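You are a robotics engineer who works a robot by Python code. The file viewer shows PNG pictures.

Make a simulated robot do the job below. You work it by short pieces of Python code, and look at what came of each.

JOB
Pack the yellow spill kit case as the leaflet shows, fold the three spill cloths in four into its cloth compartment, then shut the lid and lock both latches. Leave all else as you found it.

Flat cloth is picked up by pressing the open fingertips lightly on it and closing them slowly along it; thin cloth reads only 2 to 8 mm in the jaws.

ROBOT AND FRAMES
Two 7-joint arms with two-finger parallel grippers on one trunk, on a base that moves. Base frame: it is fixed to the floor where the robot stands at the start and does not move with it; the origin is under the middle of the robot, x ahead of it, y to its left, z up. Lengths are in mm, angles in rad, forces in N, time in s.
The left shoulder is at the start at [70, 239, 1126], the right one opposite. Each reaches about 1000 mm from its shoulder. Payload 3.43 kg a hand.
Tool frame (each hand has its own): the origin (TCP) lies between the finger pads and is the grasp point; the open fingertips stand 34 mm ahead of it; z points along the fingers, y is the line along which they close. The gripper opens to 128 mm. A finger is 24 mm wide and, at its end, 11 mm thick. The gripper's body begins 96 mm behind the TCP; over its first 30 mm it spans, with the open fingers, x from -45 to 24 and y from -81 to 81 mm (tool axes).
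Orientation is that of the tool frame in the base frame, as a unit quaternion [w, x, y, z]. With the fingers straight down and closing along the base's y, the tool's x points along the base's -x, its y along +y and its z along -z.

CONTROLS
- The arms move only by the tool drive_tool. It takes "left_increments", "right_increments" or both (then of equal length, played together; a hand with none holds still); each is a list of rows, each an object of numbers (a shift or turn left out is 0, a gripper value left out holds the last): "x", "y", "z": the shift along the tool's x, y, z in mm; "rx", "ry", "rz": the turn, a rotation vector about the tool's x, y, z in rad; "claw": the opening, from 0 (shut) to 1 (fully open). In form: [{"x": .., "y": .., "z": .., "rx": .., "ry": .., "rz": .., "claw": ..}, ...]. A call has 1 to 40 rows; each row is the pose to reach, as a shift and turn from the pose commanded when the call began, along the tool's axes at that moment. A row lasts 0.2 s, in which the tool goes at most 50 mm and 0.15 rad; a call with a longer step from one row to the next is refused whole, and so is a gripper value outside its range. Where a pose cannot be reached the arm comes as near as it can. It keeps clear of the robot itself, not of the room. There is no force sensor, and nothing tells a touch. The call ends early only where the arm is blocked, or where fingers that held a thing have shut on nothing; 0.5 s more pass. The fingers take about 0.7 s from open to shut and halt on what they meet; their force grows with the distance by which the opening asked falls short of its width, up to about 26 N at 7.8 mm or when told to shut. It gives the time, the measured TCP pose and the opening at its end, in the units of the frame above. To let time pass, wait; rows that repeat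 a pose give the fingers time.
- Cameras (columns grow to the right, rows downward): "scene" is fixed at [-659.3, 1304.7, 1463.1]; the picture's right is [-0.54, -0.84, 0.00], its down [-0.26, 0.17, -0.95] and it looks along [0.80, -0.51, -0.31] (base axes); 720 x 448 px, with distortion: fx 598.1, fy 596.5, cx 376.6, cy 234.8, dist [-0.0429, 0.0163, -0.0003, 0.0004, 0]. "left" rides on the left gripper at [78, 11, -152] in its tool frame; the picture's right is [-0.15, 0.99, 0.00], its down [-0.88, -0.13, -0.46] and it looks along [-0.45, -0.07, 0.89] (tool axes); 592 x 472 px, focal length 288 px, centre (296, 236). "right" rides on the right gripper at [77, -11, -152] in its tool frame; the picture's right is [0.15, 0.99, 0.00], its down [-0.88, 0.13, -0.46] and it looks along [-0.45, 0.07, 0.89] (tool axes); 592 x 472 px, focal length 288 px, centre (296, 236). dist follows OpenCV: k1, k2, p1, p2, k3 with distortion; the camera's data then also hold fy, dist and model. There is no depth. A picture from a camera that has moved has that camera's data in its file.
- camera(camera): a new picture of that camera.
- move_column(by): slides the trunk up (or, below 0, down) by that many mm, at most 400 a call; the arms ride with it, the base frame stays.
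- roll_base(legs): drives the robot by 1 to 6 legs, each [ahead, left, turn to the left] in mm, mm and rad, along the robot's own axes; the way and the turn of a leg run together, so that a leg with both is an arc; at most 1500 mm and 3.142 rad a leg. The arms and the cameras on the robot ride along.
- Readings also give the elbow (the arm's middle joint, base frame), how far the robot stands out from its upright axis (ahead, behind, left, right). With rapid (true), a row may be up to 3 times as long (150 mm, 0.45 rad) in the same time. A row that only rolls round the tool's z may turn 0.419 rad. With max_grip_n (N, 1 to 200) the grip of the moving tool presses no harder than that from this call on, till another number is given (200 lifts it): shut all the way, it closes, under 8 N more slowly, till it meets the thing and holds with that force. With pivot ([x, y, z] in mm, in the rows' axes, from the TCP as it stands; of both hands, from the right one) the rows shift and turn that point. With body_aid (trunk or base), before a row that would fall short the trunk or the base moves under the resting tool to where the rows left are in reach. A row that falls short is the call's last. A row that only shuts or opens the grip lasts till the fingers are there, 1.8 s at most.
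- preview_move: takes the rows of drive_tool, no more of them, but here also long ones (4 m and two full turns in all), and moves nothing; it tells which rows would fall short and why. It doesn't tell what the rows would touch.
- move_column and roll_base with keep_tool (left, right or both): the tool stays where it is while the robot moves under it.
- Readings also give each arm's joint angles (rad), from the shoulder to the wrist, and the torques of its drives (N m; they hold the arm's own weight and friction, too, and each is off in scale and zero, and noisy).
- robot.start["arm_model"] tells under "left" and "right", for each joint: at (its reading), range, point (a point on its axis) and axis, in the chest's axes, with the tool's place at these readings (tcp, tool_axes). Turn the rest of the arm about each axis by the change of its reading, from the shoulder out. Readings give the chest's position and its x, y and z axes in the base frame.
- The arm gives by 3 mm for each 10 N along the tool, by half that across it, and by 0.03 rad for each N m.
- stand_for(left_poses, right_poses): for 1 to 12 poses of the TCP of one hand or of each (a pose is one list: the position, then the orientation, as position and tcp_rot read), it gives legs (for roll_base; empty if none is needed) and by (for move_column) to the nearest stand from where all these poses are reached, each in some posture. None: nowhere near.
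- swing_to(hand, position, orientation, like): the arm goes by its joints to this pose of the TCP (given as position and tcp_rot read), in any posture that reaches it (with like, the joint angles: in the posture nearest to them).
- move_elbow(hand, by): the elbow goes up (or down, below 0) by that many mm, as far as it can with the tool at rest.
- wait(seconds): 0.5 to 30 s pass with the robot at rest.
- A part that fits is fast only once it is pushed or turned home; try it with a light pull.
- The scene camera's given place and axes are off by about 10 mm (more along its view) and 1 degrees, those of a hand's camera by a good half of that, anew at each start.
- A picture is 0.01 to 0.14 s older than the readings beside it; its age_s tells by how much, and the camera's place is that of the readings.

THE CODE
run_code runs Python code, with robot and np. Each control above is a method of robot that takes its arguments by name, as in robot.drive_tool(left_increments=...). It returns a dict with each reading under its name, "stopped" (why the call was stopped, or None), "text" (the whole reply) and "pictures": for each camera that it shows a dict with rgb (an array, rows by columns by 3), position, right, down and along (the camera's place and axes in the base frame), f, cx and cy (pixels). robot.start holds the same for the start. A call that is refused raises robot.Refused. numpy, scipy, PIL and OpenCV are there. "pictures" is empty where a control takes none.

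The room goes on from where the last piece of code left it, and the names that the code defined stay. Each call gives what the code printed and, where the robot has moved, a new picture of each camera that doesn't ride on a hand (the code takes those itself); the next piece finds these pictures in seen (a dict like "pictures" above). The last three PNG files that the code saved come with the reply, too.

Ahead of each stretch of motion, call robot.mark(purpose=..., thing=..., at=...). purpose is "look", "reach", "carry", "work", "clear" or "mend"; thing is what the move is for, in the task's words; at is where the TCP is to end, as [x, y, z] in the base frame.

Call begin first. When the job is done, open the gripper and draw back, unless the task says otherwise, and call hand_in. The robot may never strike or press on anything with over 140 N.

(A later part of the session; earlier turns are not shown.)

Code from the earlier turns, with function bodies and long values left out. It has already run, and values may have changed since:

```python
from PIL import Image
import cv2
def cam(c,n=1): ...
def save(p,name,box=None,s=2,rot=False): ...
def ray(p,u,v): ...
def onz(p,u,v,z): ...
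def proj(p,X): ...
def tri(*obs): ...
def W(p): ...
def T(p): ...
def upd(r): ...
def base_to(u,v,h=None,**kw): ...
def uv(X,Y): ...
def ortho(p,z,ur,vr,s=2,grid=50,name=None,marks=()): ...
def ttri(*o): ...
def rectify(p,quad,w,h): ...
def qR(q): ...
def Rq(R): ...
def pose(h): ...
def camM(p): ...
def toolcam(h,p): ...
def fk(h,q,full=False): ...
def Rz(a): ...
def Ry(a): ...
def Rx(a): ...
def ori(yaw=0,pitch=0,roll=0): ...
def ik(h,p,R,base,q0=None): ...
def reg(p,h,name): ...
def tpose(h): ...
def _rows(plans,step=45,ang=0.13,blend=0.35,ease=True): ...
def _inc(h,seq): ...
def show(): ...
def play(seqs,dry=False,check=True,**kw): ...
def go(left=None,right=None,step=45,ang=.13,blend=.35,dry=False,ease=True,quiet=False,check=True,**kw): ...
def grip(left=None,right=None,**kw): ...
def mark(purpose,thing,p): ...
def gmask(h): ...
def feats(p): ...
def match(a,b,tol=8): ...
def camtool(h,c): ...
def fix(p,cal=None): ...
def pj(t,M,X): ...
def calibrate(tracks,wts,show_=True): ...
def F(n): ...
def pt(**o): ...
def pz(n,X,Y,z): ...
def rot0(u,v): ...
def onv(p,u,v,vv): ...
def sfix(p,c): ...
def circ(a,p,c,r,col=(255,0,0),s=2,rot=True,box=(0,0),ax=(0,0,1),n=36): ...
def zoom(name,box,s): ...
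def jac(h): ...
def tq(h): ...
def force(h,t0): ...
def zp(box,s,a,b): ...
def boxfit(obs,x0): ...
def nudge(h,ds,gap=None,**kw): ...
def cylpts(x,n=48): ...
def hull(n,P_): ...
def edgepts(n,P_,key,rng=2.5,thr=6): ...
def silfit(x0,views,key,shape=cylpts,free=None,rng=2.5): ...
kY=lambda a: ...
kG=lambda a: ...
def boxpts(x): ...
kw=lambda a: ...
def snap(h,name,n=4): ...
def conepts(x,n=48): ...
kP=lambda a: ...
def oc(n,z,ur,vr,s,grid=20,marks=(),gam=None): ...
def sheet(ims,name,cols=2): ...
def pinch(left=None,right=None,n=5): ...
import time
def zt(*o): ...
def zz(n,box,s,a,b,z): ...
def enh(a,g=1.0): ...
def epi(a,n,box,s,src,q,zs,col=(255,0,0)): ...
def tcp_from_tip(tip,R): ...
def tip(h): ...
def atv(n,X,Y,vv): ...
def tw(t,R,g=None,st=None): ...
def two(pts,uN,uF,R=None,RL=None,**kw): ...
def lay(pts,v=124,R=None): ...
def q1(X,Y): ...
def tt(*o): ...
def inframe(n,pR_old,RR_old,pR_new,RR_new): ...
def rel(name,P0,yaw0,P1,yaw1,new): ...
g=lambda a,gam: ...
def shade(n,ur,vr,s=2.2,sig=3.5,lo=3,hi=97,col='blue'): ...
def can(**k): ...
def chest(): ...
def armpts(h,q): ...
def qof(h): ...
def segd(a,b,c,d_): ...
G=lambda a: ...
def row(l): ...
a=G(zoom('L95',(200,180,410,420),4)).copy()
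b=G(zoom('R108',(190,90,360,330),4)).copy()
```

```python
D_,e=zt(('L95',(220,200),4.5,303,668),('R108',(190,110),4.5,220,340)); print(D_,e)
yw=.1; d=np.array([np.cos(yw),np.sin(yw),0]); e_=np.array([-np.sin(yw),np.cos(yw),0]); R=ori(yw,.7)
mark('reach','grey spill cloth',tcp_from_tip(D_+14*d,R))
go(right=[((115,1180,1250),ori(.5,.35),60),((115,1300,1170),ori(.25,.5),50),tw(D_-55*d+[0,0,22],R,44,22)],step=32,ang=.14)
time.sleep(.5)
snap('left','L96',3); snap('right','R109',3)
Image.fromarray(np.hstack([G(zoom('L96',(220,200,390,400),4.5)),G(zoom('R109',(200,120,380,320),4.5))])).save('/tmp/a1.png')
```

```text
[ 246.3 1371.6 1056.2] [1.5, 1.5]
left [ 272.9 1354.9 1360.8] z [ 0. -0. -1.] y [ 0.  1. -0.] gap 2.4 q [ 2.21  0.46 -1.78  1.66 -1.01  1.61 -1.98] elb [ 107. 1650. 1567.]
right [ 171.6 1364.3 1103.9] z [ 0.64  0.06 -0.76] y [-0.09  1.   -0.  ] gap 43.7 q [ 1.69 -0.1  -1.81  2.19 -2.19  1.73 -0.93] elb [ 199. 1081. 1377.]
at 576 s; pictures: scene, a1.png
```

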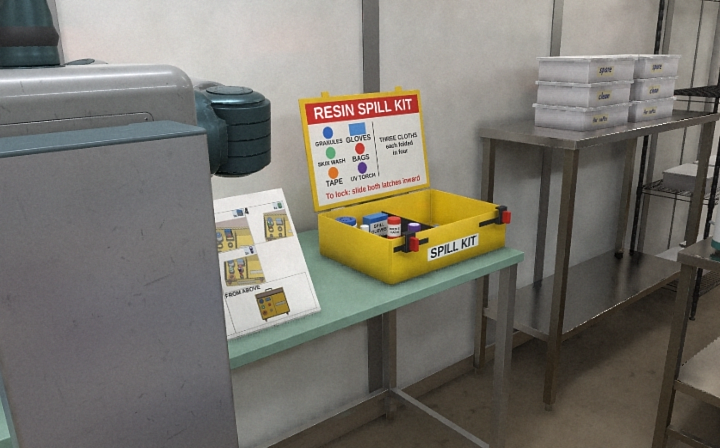

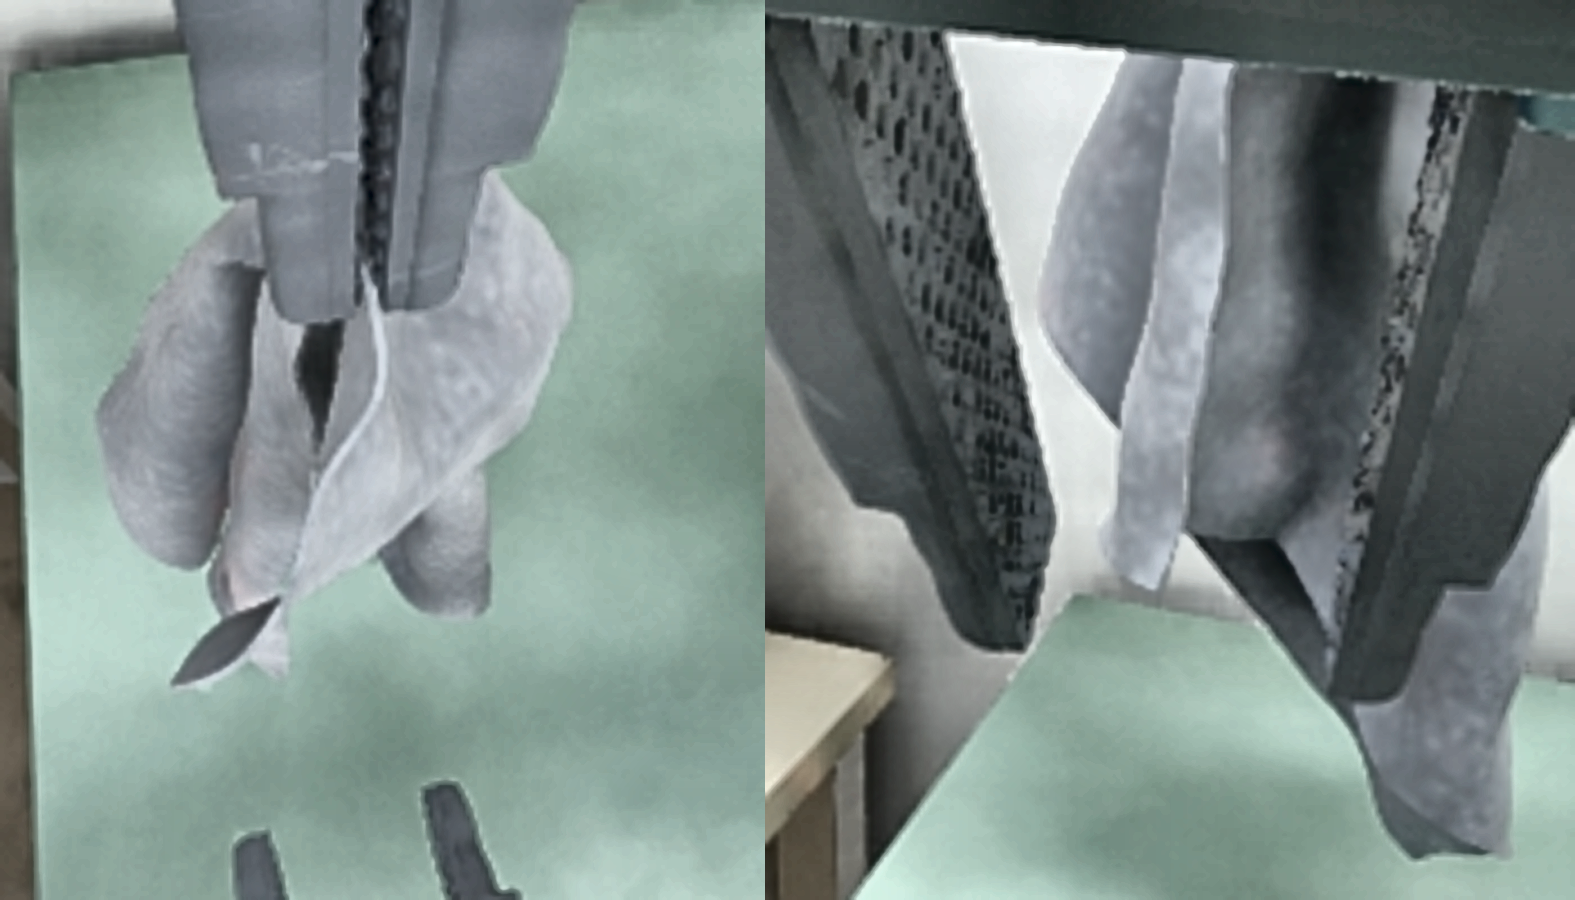

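```python
time.sleep(2.5)
snap('left','L96',2); snap('right','R109',2)
Image.fromarray(np.hstack([G(zoom('L96',(220,200,390,400),4.5)),G(zoom('R109',(200,120,380,320),4.5))])).save('/tmp/a2.png')
print(zt(('L96',(220,200),4.5,287,678),('R109',(200,120),4.5,395,590)))
print(zt(('R108',(190,110),4.5,220,340),('R109',(200,120),4.5,395,590)))
```

```text
(array([ 242.6, 1379.4, 1054.1]), [0.5, 0.5])
(array([ 252.5, 1381.7, 1048.5]), [0.5, 0.5])
at 576 s; pictures: a2.png
```

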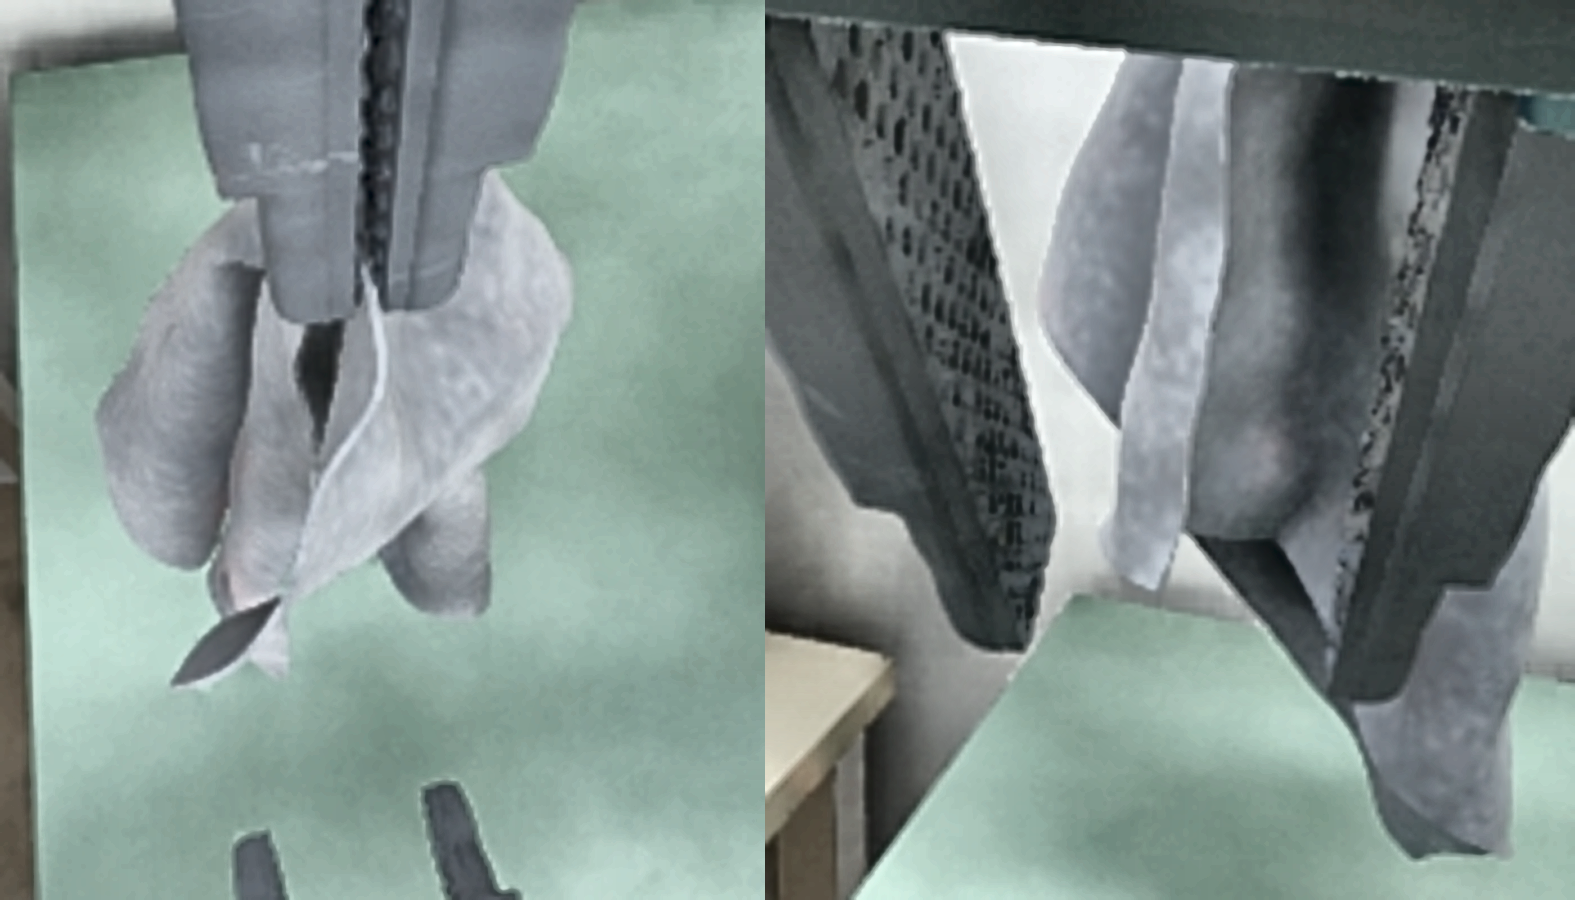

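```python
tl=tip('left')
for z in (1180,1200,1220,1240,1260,1280,1300):
    x=zz('L96',(220,200),4.5,172,685,z); y=zz('L96',(220,200),4.5,280,597,z); print(x,np.linalg.norm(x-tl).round(),y)
Image.fromarray(G(zoom('L96',(240,250,330,370),8))).save('/tmp/a1.png')
```

```text
[ 233.2 1402.  1180. ] 159.0 [ 248.5 1375.1 1180. ]
[ 231.1 1399.9 1200. ] 141.0 [ 245.5 1374.7 1200. ]
[ 229.  1397.8 1220. ] 123.0 [ 242.4 1374.2 1220. ]
[ 226.9 1395.7 1240. ] 106.0 [ 239.4 1373.8 1240. ]
[ 224.9 1393.6 1260. ] 91.0 [ 236.4 1373.4 1260. ]
[ 222.8 1391.4 1280. ] 78.0 [ 233.3 1373.  1280. ]
[ 220.7 1389.3 1300. ] 68.0 [ 230.3 1372.5 1300. ]
at 576 s; pictures: a1.png
```

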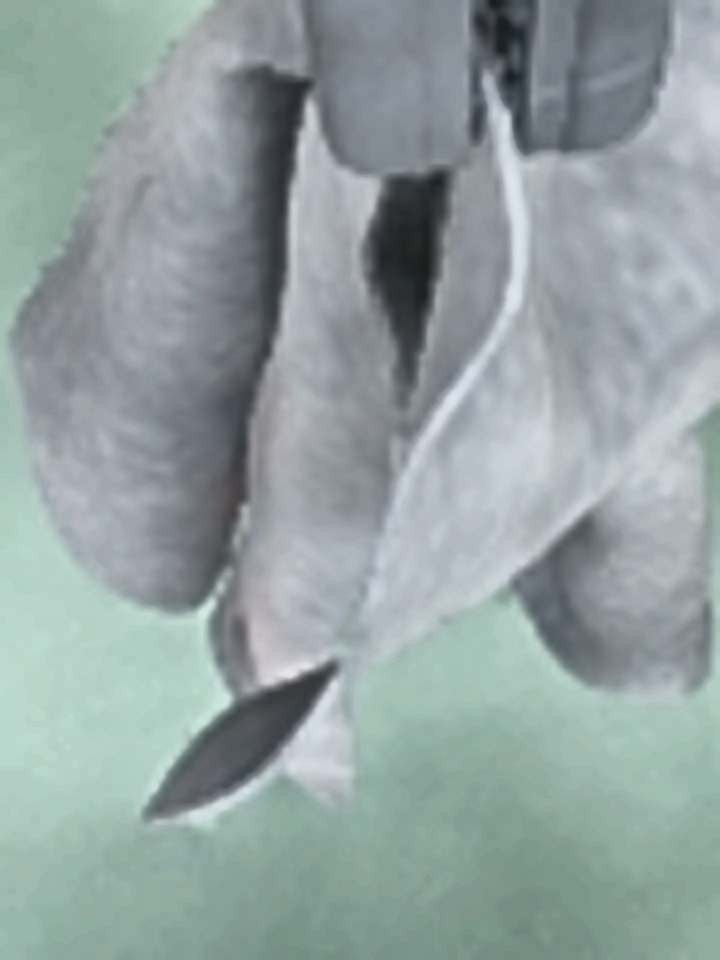

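```python
yw=.15; d=np.array([np.cos(yw),np.sin(yw),0]); e_=np.array([-np.sin(yw),np.cos(yw),0]); R=ori(yw,.75)
mark('reach','grey spill cloth',(225,1340,1195))
go(left=[((295,1370,1325),ori(.6)),((300,1375,1290),ori(1.2))],right=[tw((175,1345,1135),ori(.12,.72),44),tw((178,1335,1190),R,44)],step=18,ang=.11)
time.sleep(2.7)
snap('left','L97',2); snap('right','R110',2)
Image.fromarray(np.hstack([G(zoom('L97',(200,220,380,420),4.5)),G(zoom('R110',(200,120,380,320),4.5))])).save('/tmp/a2.png')
```

```text
left [ 300.1 1372.7 1289.7] z [-0.  0. -1.] y [-0.93  0.36  0.  ] gap 2.4 q [ 2.25  0.45 -2.05  1.69 -0.99  1.39 -0.89] elb [ 105. 1648. 1573.]
right [ 155.  1331.4 1215.5] z [ 0.67  0.1  -0.73] y [-0.15  0.99  0.  ] gap 43.7 q [ 1.93 -0.   -1.65  2.34 -1.98  1.71 -0.95] elb [ 179. 1042. 1483.]
at 582 s; pictures: scene, a2.png
```

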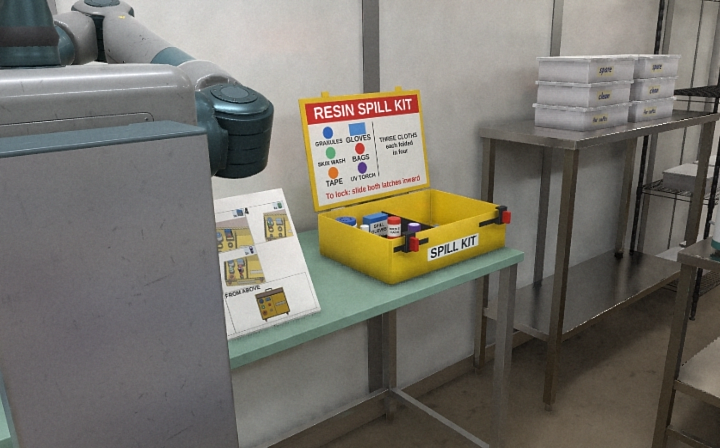

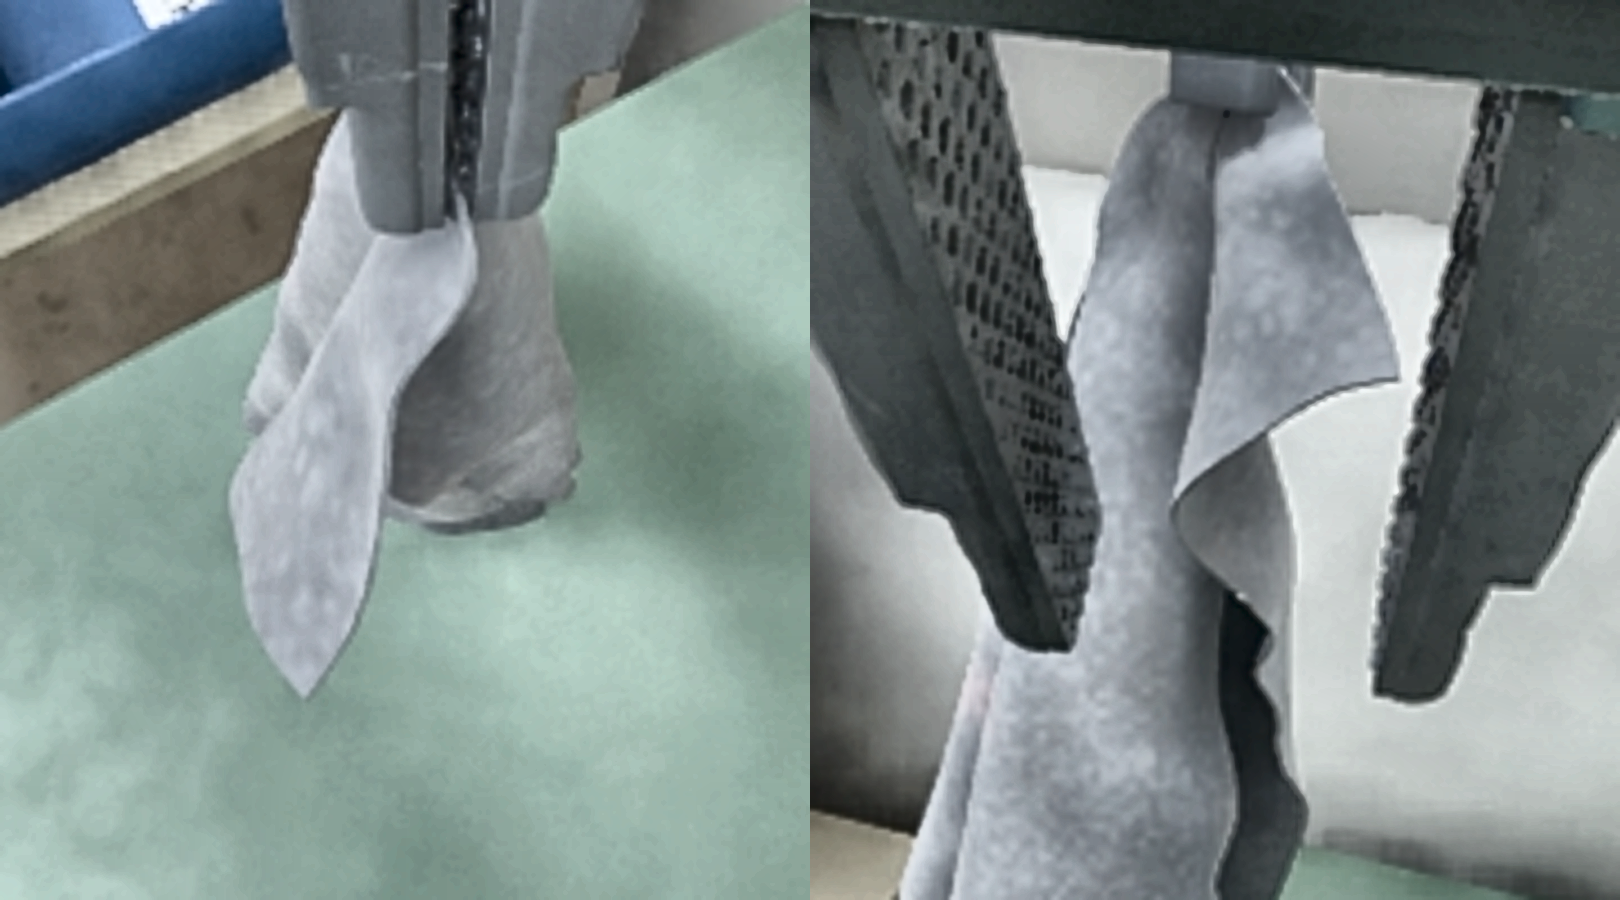

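```python
A_,e=zt(('L97',(200,220),4.5,305,697),('R110',(200,120),4.5,588,380)); print(A_,e,tip('left'),np.linalg.norm(A_-tip('left')))
b=G(zoom('R110',(240,120,350,280),6)).copy()
for (X,Y),col in(((232,490),(255,0,0)),((250,620),(0,0,255)),((370,590),(255,255,0)),((392,420),(0,255,0)),((475,270),(255,0,255))):
    epi(b,'R110',(240,120),6,'L97',zp((200,220),4.5,X,Y),range(1160,1270,10),col)
Image.fromarray(b).save('/tmp/a1.png')
```

```text
[ 247.1 1322.6 1211.6] [0.6, 0.6] [ 300.02 1372.84 1255.7 ] 85.25954700693765
at 582 s; pictures: a1.png
```

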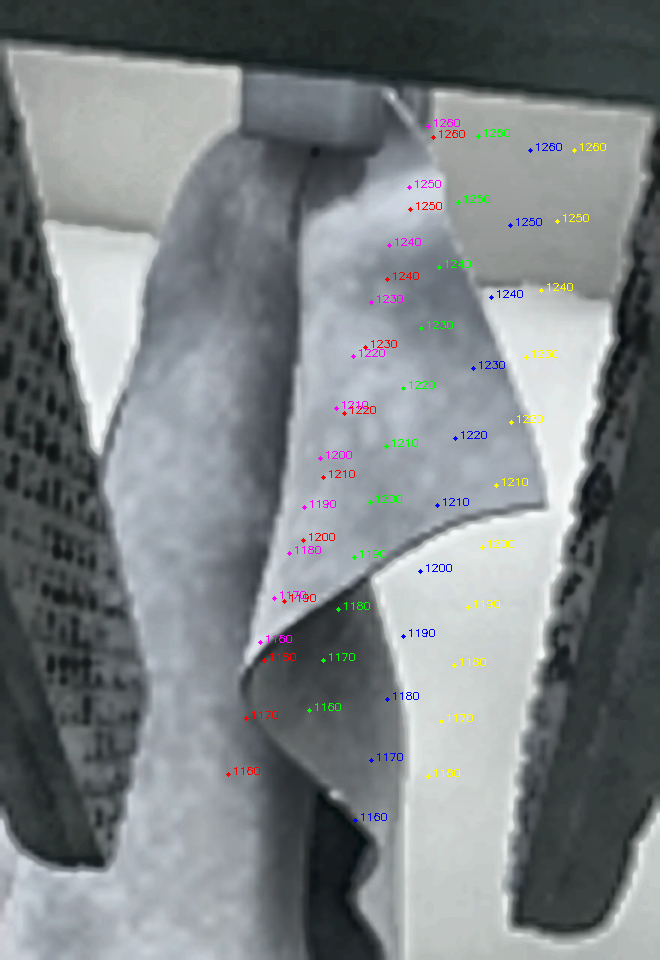

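```python
pl=np.array(zz('L97',(200,220),4.5,370,590,1222)); ps=np.array(zz('L97',(200,220),4.5,250,620,1206.5)); ps2=np.array(zz('L97',(200,220),4.5,232,490,1180)); pl2=np.array(zz('L97',(200,220),4.5,392,420,1246))
print(pl,ps,ps2,pl2)
un=lambda x:x/np.linalg.norm(x)
el=un(pl-A_); es=un(ps-A_); n=un(np.cross(el,es)); print(el.round(2),es.round(2),n.round(2),np.degrees(np.arccos(el@es)))
el2=un(pl2-A_); es2=un(ps2-A_); print(el2.round(2),es2.round(2),un(np.cross(el2,es2)).round(2))
c_=chest(); q=qof('right')
for a3 in((.9,.9,0),(.9,1.1,0),(.8,1.0,-.5),(.8,1.0,.5),(.6,1.0,-.6),(.6,1.0,.6),(1.0,1.2,.7),(1.0,1.2,-.7)):
    R=ori(*a3); p=tcp_from_tip(A_+18*un(el+es),R)
    q2,err,mg,elb=ik('right',p,R,(c_[0]-6,c_[1],c_[2]),q); print(a3,'y.n',(R[:,1]@n).round(2),'z.b',(R[:,2]@un(el+es)).round(2),err,mg,elb)
```

```text
[ 262.6 1330.5 1222. ] [ 244.2 1337.5 1206.5] [ 249.  1362.3 1180. ] [ 275.6 1345.9 1246. ]
[0.76 0.39 0.51] [-0.18  0.93 -0.32] [-0.6   0.15  0.78] 86.51673196852104
[0.57 0.46 0.68] [ 0.04  0.78 -0.62] [-0.82  0.38  0.43]
(0.9, 0.9, 0) y.n 0.57 z.b 0.67 0.0 0.21 [ 169.  838. 1394.]
(0.9, 1.1, 0) y.n 0.57 z.b 0.79 0.0 0.12 [ 161.  824. 1271.]
(0.8, 1.0, -0.5) y.n 0.14 z.b 0.46 0.0 0.16 [ 154. 1049. 1545.]
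(0.8, 1.0, 0.5) y.n 0.8 z.b 0.79 0.0 0.39 [ 129.  809. 1484.]
(0.6, 1.0, -0.6) y.n -0.05 z.b 0.23 0.0 0.19 [ 129. 1132. 1557.]
(0.6, 1.0, 0.6) y.n 0.82 z.b 0.82 0.0 0.32 [ 137.  774. 1369.]
(1.0, 1.2, 0.7) y.n 0.75 z.b 0.76 0.0 0.27 [ 150.  835. 1466.]
(1.0, 1.2, -0.7) y.n 0.15 z.b 0.56 0.0 0.1 [ 150. 1096. 1539.]
at 582 s; pictures: none, as the robot has not moved
```

```python
R=ori(.85,1.1,.55); print(R.round(2)); print('edges in tool',(R.T@el).round(2),(R.T@es).round(2))
tgt=A_+19*R[:,2]
mark('reach','grey spill cloth',tcp_from_tip(tgt,R))
go(right=[tw((200,1290,1215),ori(.5,.92,.28),40,20),tw(tgt-50*R[:,2],R,36,20),tw(tgt,R,36,12)],ang=.14)
time.sleep(1)
snap('left','L98',2); snap('right','R111',2)
Image.fromarray(np.hstack([G(zoom('L98',(180,250,380,450),4.5)),G(zoom('R111',(200,120,380,320),4.5))])).save('/tmp/a2.png')
```

```text
[[-0.3  -0.95  0.11]
 [-0.34  0.21  0.92]
 [-0.89  0.24 -0.39]]
edges in tool [-0.82 -0.52  0.24] [0.02 0.29 0.96]
NOT MOVED: right hand would fall short: row 4, 5 (row 4: joint 4 at its end (1 is at the shoulder); short by 16.0 mm and 0.14 rad; another posture of the arm reaches the last pose; with body_aid the robot looks for a place from which the rows are in reach)
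Traceback (most recent call last):
  File "code175", line 4, in <module>
    go(right=[tw((200,1290,1215),ori(.5,.92,.28),40,20),tw(tgt-50*R[:,2],R,36,20),tw(tgt,R,36,12)],ang=.14)
    ~~^^^^^^^^^^^^^^^^^^^^^^^^^^^^^^^^^^^^^^^^^^^^^^^^^^^^^^^^^^^^^^^^^^^^^^^^^^^^^^^^^^^^^^^^^^^^^^^^^^^^^
  File "code10", line 70, in go
    r=play(_rows(plans,step,ang,blend,ease),dry,check,**kw)
  File "code10", line 64, in play
    if 'short' in t and 'would fall short' in t: print('NOT MOVED:',t); raise RuntimeError('unreachable')
                                                                        ^^^^^^^^^^^^^^^^^^^^^^^^^^^^^^^^^
RuntimeError: unreachable
at 582 s; pictures: scene
```

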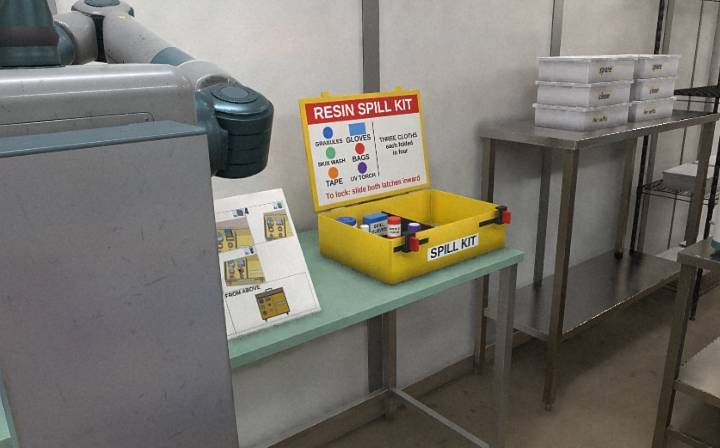

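```python
for mid in (tw((212,1290,1212),ori(.45,.8,.45),40,20),tw((220,1285,1215),ori(.4,.75,.55),40,20)):
    try:
        go(right=[mid,tw(tgt-50*R[:,2],R,36,20),tw(tgt,R,36,12)],ang=.14); break
    except RuntimeError as e:
        if str(e)!='unreachable': raise
time.sleep(1)
snap('left','L98',2); snap('right','R111',2)
Image.fromarray(np.hstack([G(zoom('L98',(180,250,380,450),4.5)),G(zoom('R111',(200,120,380,320),4.5))])).save('/tmp/a2.png')
```

```text
left [ 300.4 1371.6 1290. ] z [-0.  0. -1.] y [-0.93  0.36  0.  ] gap 2.4 q [ 2.25  0.45 -2.05  1.69 -0.99  1.39 -0.89] elb [ 105. 1648. 1573.]
right [ 246.2 1308.4 1216.2] z [ 0.11  0.92 -0.39] y [-0.95  0.21  0.24] gap 37.7 q [ 1.95  0.57 -2.14  2.09 -2.13 -0.09 -2.24] elb [ 131.  800. 1457.]
at 587 s; pictures: scene, a2.png
```

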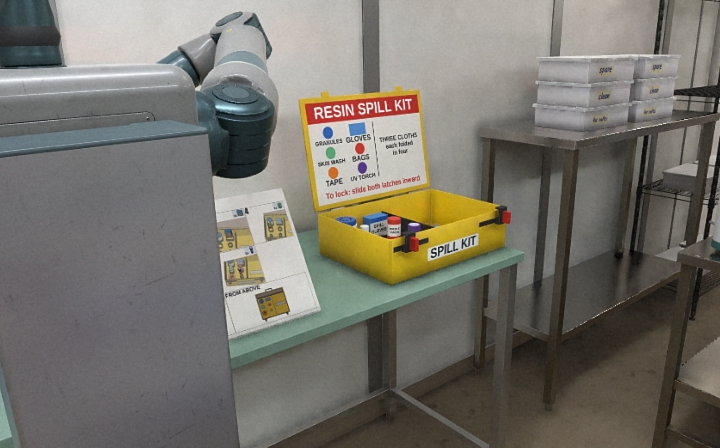

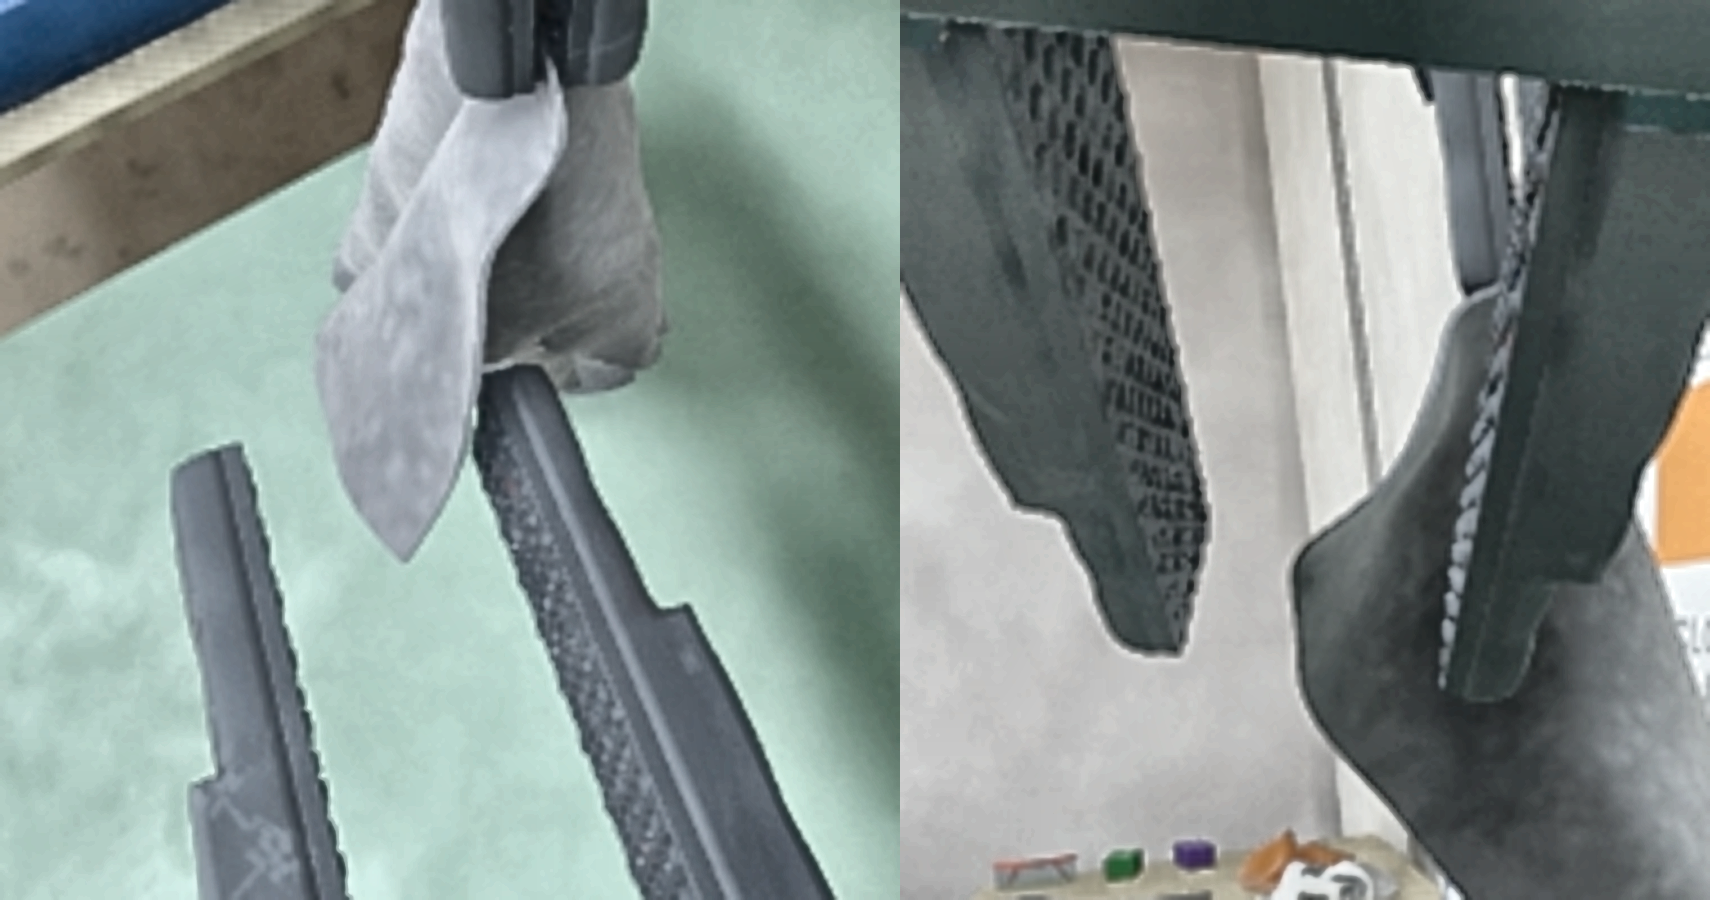

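```python
X,e=zt(('L98',(180,250),4.5,403,562),('R111',(200,120),4.5,399,558)); p,Rr=tpose('right'); l=Rr.T@(X-p); print(X,e,l)
if abs(l[0])<10 and 5<l[2]<22:
    pinch(right=True,n=3)
snap('left','L99',2); snap('right','R112',2)
Image.fromarray(np.hstack([G(zoom('L99',(180,250,380,450),4.5)),G(zoom('R112',(200,120,380,320),4.5))])).save('/tmp/a1.png')
```

```text
[ 247.1 1321.9 1208.4] [1.2, 1.2] [ 2.11  0.13 15.48]
gaps 2.4 1.9 [ 300.4 1371.6 1290. ] [ 245.7 1309.1 1217.2]
at 590 s; pictures: scene, a1.png
```

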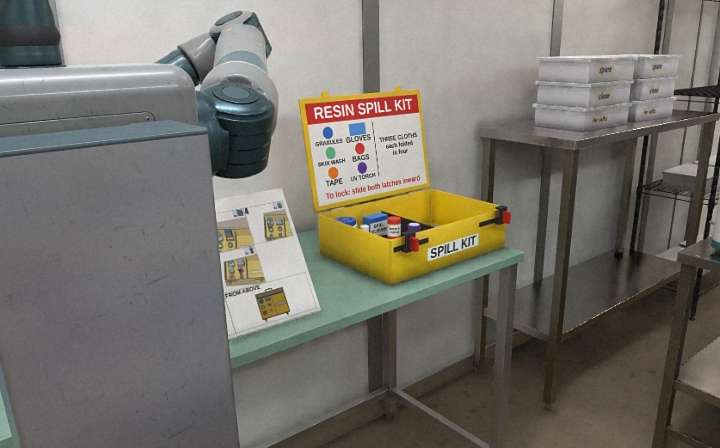

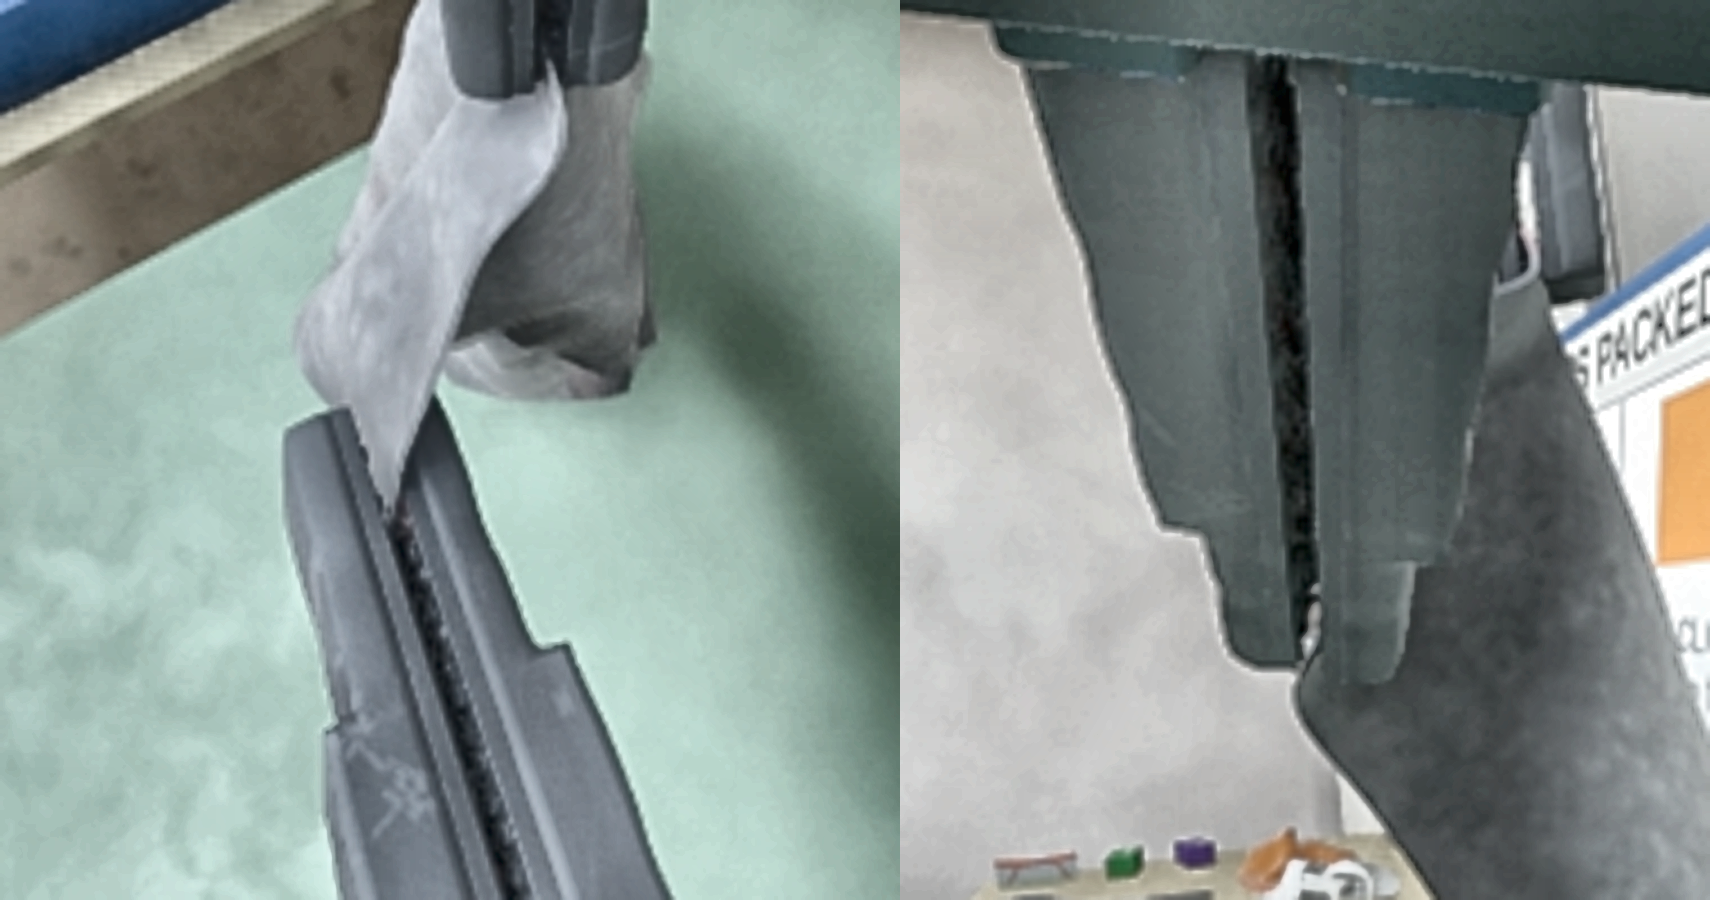

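```python
c_=chest()
for p in((385,1470,952),(385,1180,1200),(400,1230,900)):
    print(ik('right',p,ori(-np.pi),(c_[0]-6,c_[1],c_[2]),[1.8,0.,-1.6,1.4,-1.4,1.5,1.8])[1:])
for p in((20,1470,952),(20,1180,1200),(30,1230,900)):
    print(ik('left',p,ori(0),(c_[0]-6,c_[1],c_[2]),qof('left'))[1:])
mark('work','grey spill cloth',(310,1320,1355))
pL,RL_=tpose('left'); pR,RR_=tpose('right')
go(left=[(pL+[10,0,85],RL_)],right=[(pR+[10,0,90],RR_)],step=25)
grip(left=40)
go(left=[((320,1440,1390),ori(.9),44),((270,1540,1340),ori(.3,.15),50),((200,1560,1280),ori(-.4,.3),60)],right=[((265,1310,1320),ori(.6,.9,.4)),((285,1315,1345),ori(.1,.3,.1)),((305,1320,1355),ori(-.9))],step=28,ang=.14)
go(left=[((150,1550,1230),ori(-.6,.45),60),((120,1500,1160),ori(-.55,.55),60)],right=[((310,1320,1355),ori(-2.2)),((310,1320,1355),ori(-3.45))],step=28,ang=.14)
time.sleep(2.7)
snap('left','L100',2); snap('right','R113',2)
Image.fromarray(np.hstack([G(zoom('L100',(200,110,400,330),4)),G(zoom('R113',(200,200,400,420),4))])).save('/tmp/a2.png')
```

```text
(16.9, 0.03, array([ 157., 1197., 1243.]))
(0.0, 0.51, array([ 182.,  910., 1453.]))
(0.0, 0.56, array([ 196.,  977., 1232.]))
(32.2, 0.03, array([  96., 1779., 1298.]))
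(0.0, 0.28, array([ 160., 1471., 1538.]))
(0.0, 0.31, array([ 191., 1518., 1210.]))
left [ 309.6 1373.4 1375. ] z [-0.  0. -1.] y [-0.93  0.36  0.  ] gap 2.4 q [ 2.32  0.42 -2.    1.52 -0.9   1.55 -0.99] elb [  88. 1634. 1601.]
right [ 254.5 1308.8 1307.4] z [ 0.11  0.92 -0.39] y [-0.95  0.21  0.24] gap 1.9 q [ 2.27  0.48 -2.32  2.05 -2.12 -0.29 -2.  ] elb [  89.  832. 1570.]
gaps 40.4 1.9
left [ 200.8 1559.8 1279.2] z [ 0.28 -0.12 -0.95] y [ 0.39  0.92 -0.01] gap 59.4 q [ 2.28  1.15 -1.87  2.24 -1.33  1.43 -2.45] elb [ -52. 1867. 1460.]
right [ 305.6 1319.9 1355.1] z [ 0.01  0.   -1.  ] y [0.78 0.62 0.01] gap 1.8 q [ 2.39 -0.06 -2.19  1.27 -0.58  1.36 -1.31] elb [  83. 1059. 1633.]
NOT MOVED: left hand would fall short: row 12, 13, 14, 15, 16, 17, 18, 19, 20 (row 12: joint 4 at its end (1 is at the shoulder); short by 5.0 mm and 0.0 rad; the last pose is in reach with the trunk moved by -200.0 mm; with body_aid the robot looks for a place from which the rows are in reach)
Traceback (most recent call last):
  File "code178", line 11, in <module>
    go(left=[((150,1550,1230),ori(-.6,.45),60),((120,1500,1160),ori(-.55,.55),60)],right=[((310,1320,1355),ori(-2.2)),((310,1320,1355),ori(-3.45))],step=28,ang=.14)
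    ~~^^^^^^^^^^^^^^^^^^^^^^^^^^^^^^^^^^^^^^^^^^^^^^^^^^^^^^^^^^^^^^^^^^^^^^^^^^^^^^^^^^^^^^^^^^^^^^^^^^^^^^^^^^^^^^^^^^^^^^^^^^^^^^^^^^^^^^^^^^^^^^^^^^^^^^^^^^^^^^
  File "code10", line 70, in go
    r=play(_rows(plans,step,ang,blend,ease),dry,check,**kw)
  File "code10", line 64, in play
    if 'short' in t and 'would fall short' in t: print('NOT MOVED:',t); raise RuntimeError('unreachable')
                                                                        ^^^^^^^^^^^^^^^^^^^^^^^^^^^^^^^^^
RuntimeError: unreachable
at 599 s; pictures: scene
```

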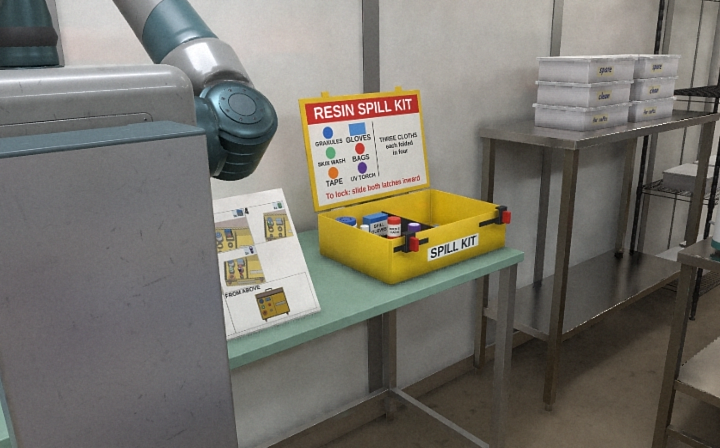

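```python
time.sleep(2.7)
snap('left','L100',2); snap('right','R113',2)
save(F('L100'),'/tmp/L100.png',rot=True,s=2)
Image.fromarray(G(zoom('R113',(200,200,400,420),4))).save('/tmp/a2.png')
```

```text
at 603 s; pictures: L100.png, a2.png
```

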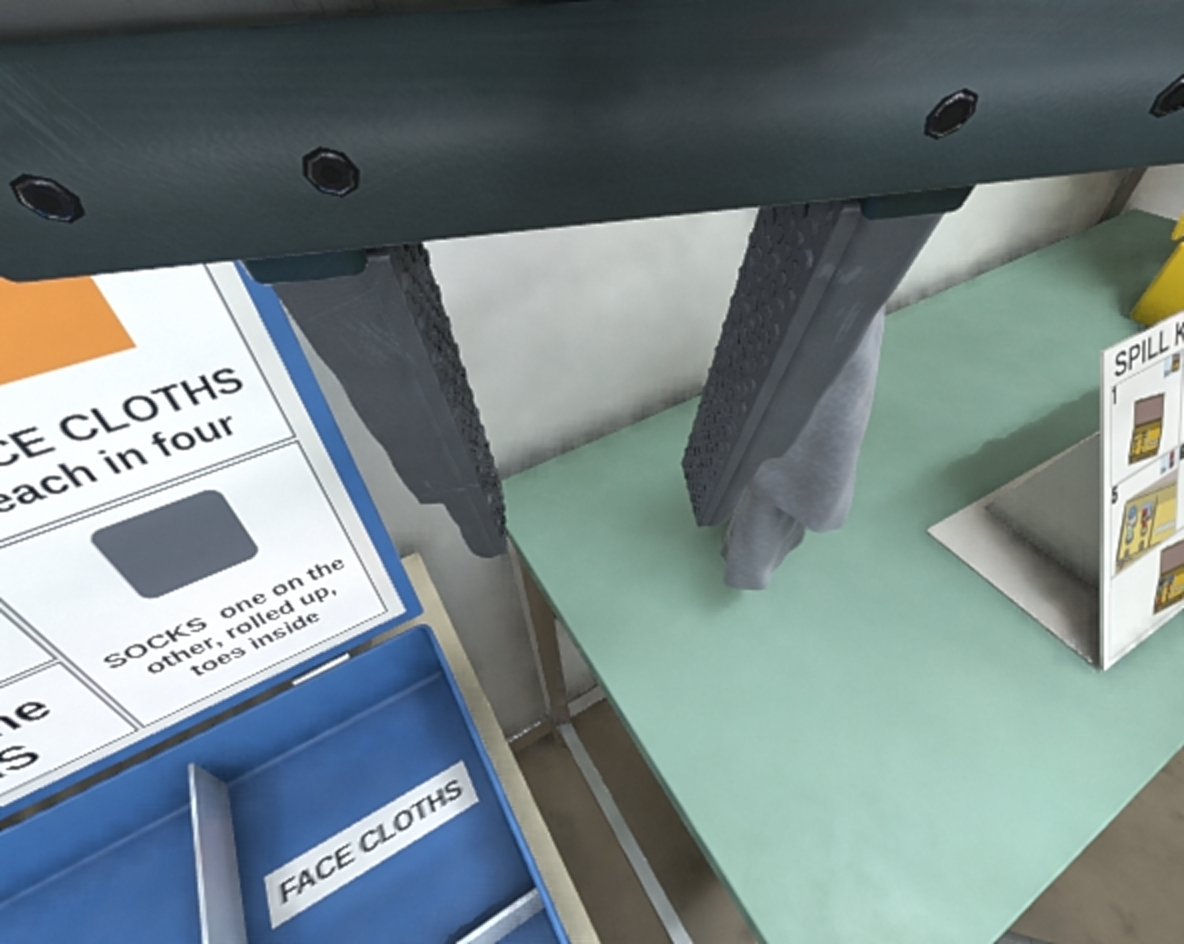

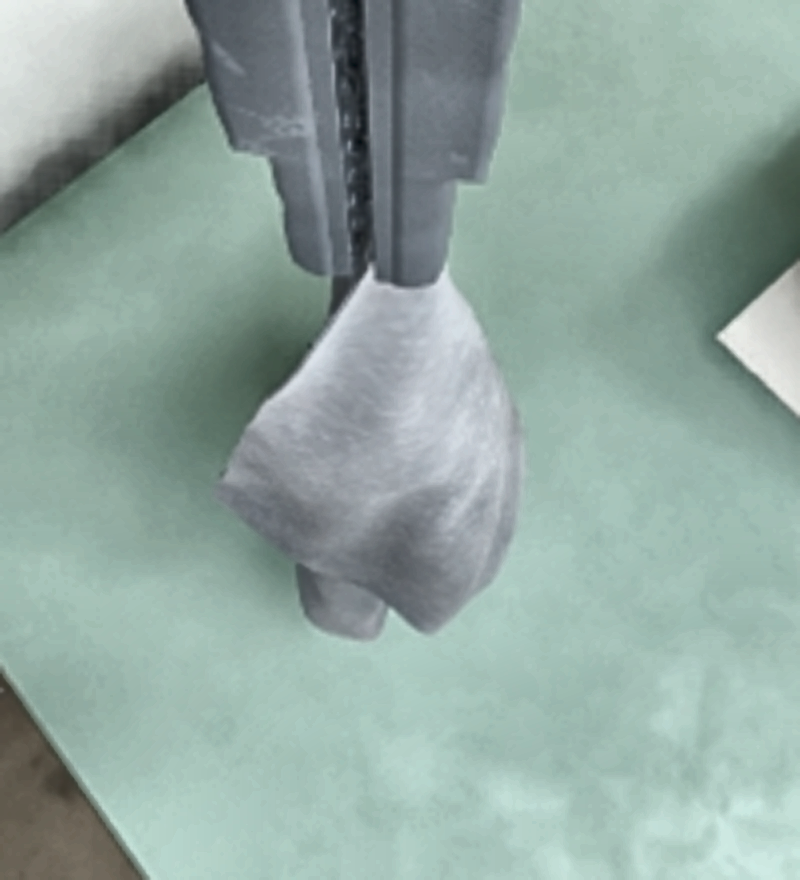

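```python
mark('reach','grey spill cloth',(268,1408,1100))
go(left=[((260,1530,1230),ori(.25,-.05),55),((285,1470,1150),ori(.75,-.5),50),((275,1420,1090),ori(.9,-.8),46)],right=[((250,1290,1358),ori(-.3)),((185,1270,1360),ori(.3)),((150,1260,1360),ori(.8))],step=24,ang=.11)
time.sleep(2.7)
snap('left','L101',2); snap('right','R114',2)
save(F('L101'),'/tmp/L101.png',rot=False,s=2)
Image.fromarray(G(zoom('R114',(200,200,400,420),4))).save('/tmp/a2.png')
```

```text
left [ 274.2 1419.9 1089.4] z [-0.45 -0.56 -0.7 ] y [-0.78  0.63  0.  ] gap 47.4 q [ 1.67  0.74 -1.95  1.53 -0.65  1.29 -1.73] elb [ 123. 1752. 1356.]
right [ 149.9 1259.3 1360.5] z [-0. -0. -1.] y [-0.72  0.7  -0.  ] gap 1.8 q [ 2.35  0.26 -1.76  1.86 -0.84  1.42 -2.49] elb [  80.  927. 1627.]
at 611 s; pictures: scene, L101.png, a2.png
```

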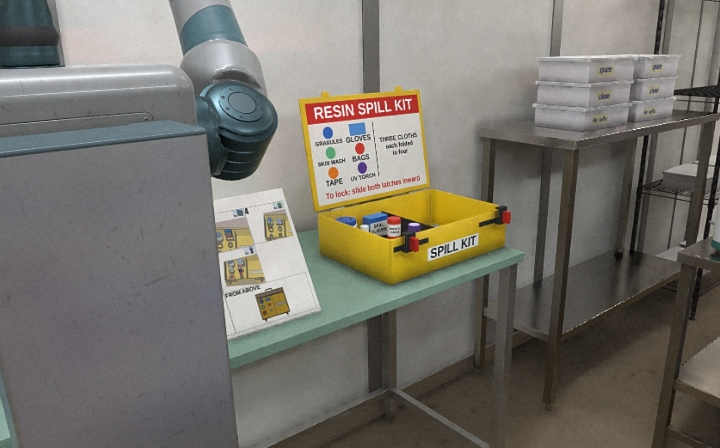

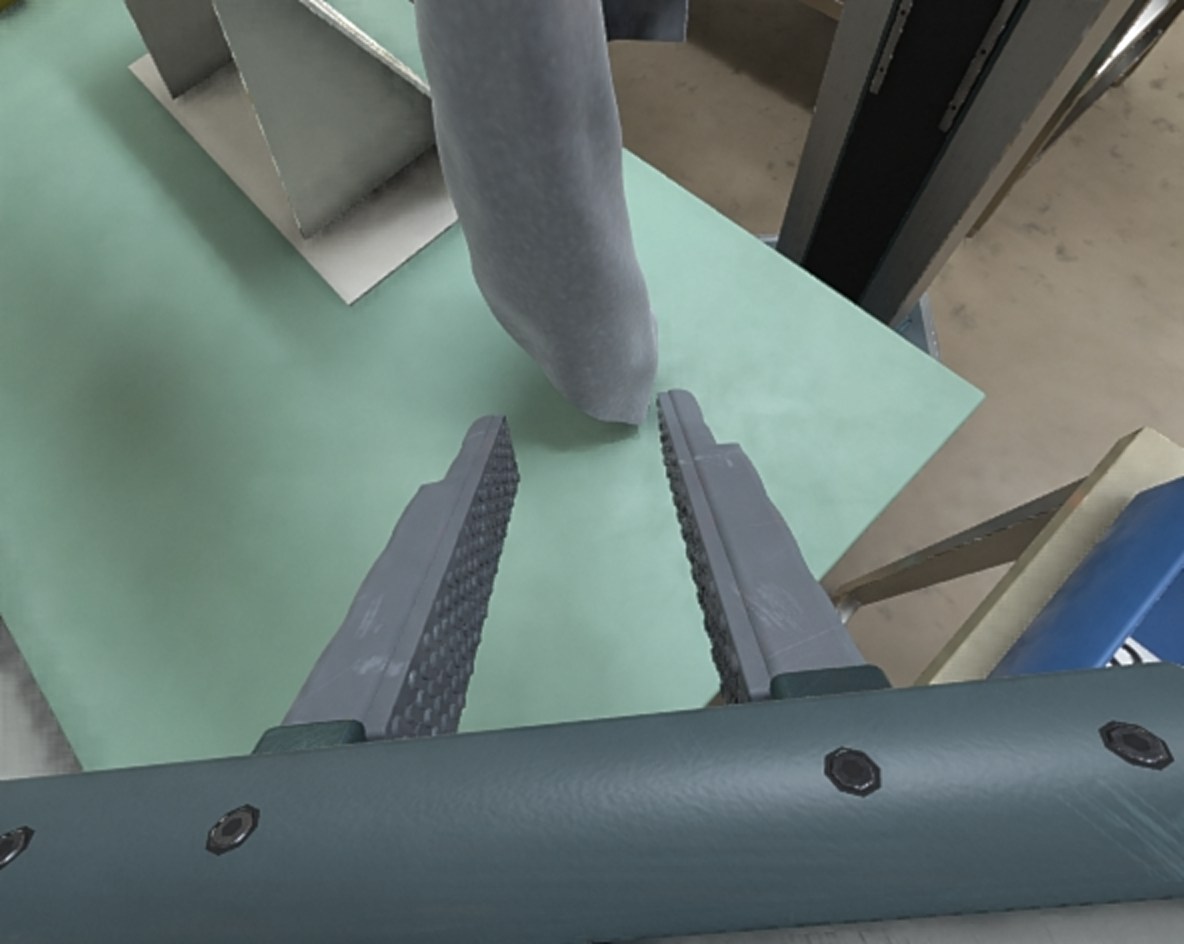

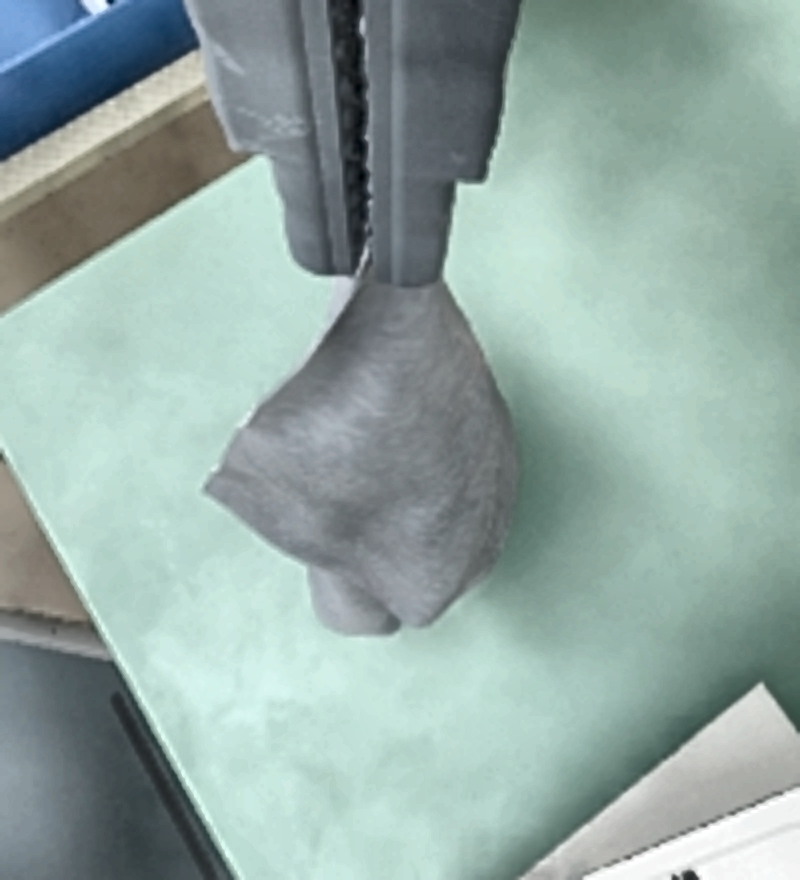

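```python
time.sleep(2.5); snap('left','L101',4)
a=G(zoom('L100',(335,140,460,310),5.2)); b=G(cv2.resize(F('L101')['rgb'][0:230,190:370],None,fx=3.85,fy=3.85,interpolation=cv2.INTER_CUBIC))
Image.fromarray(row([a,b])).save('/tmp/a1.png')
```

```text
at 611 s; pictures: a1.png
```

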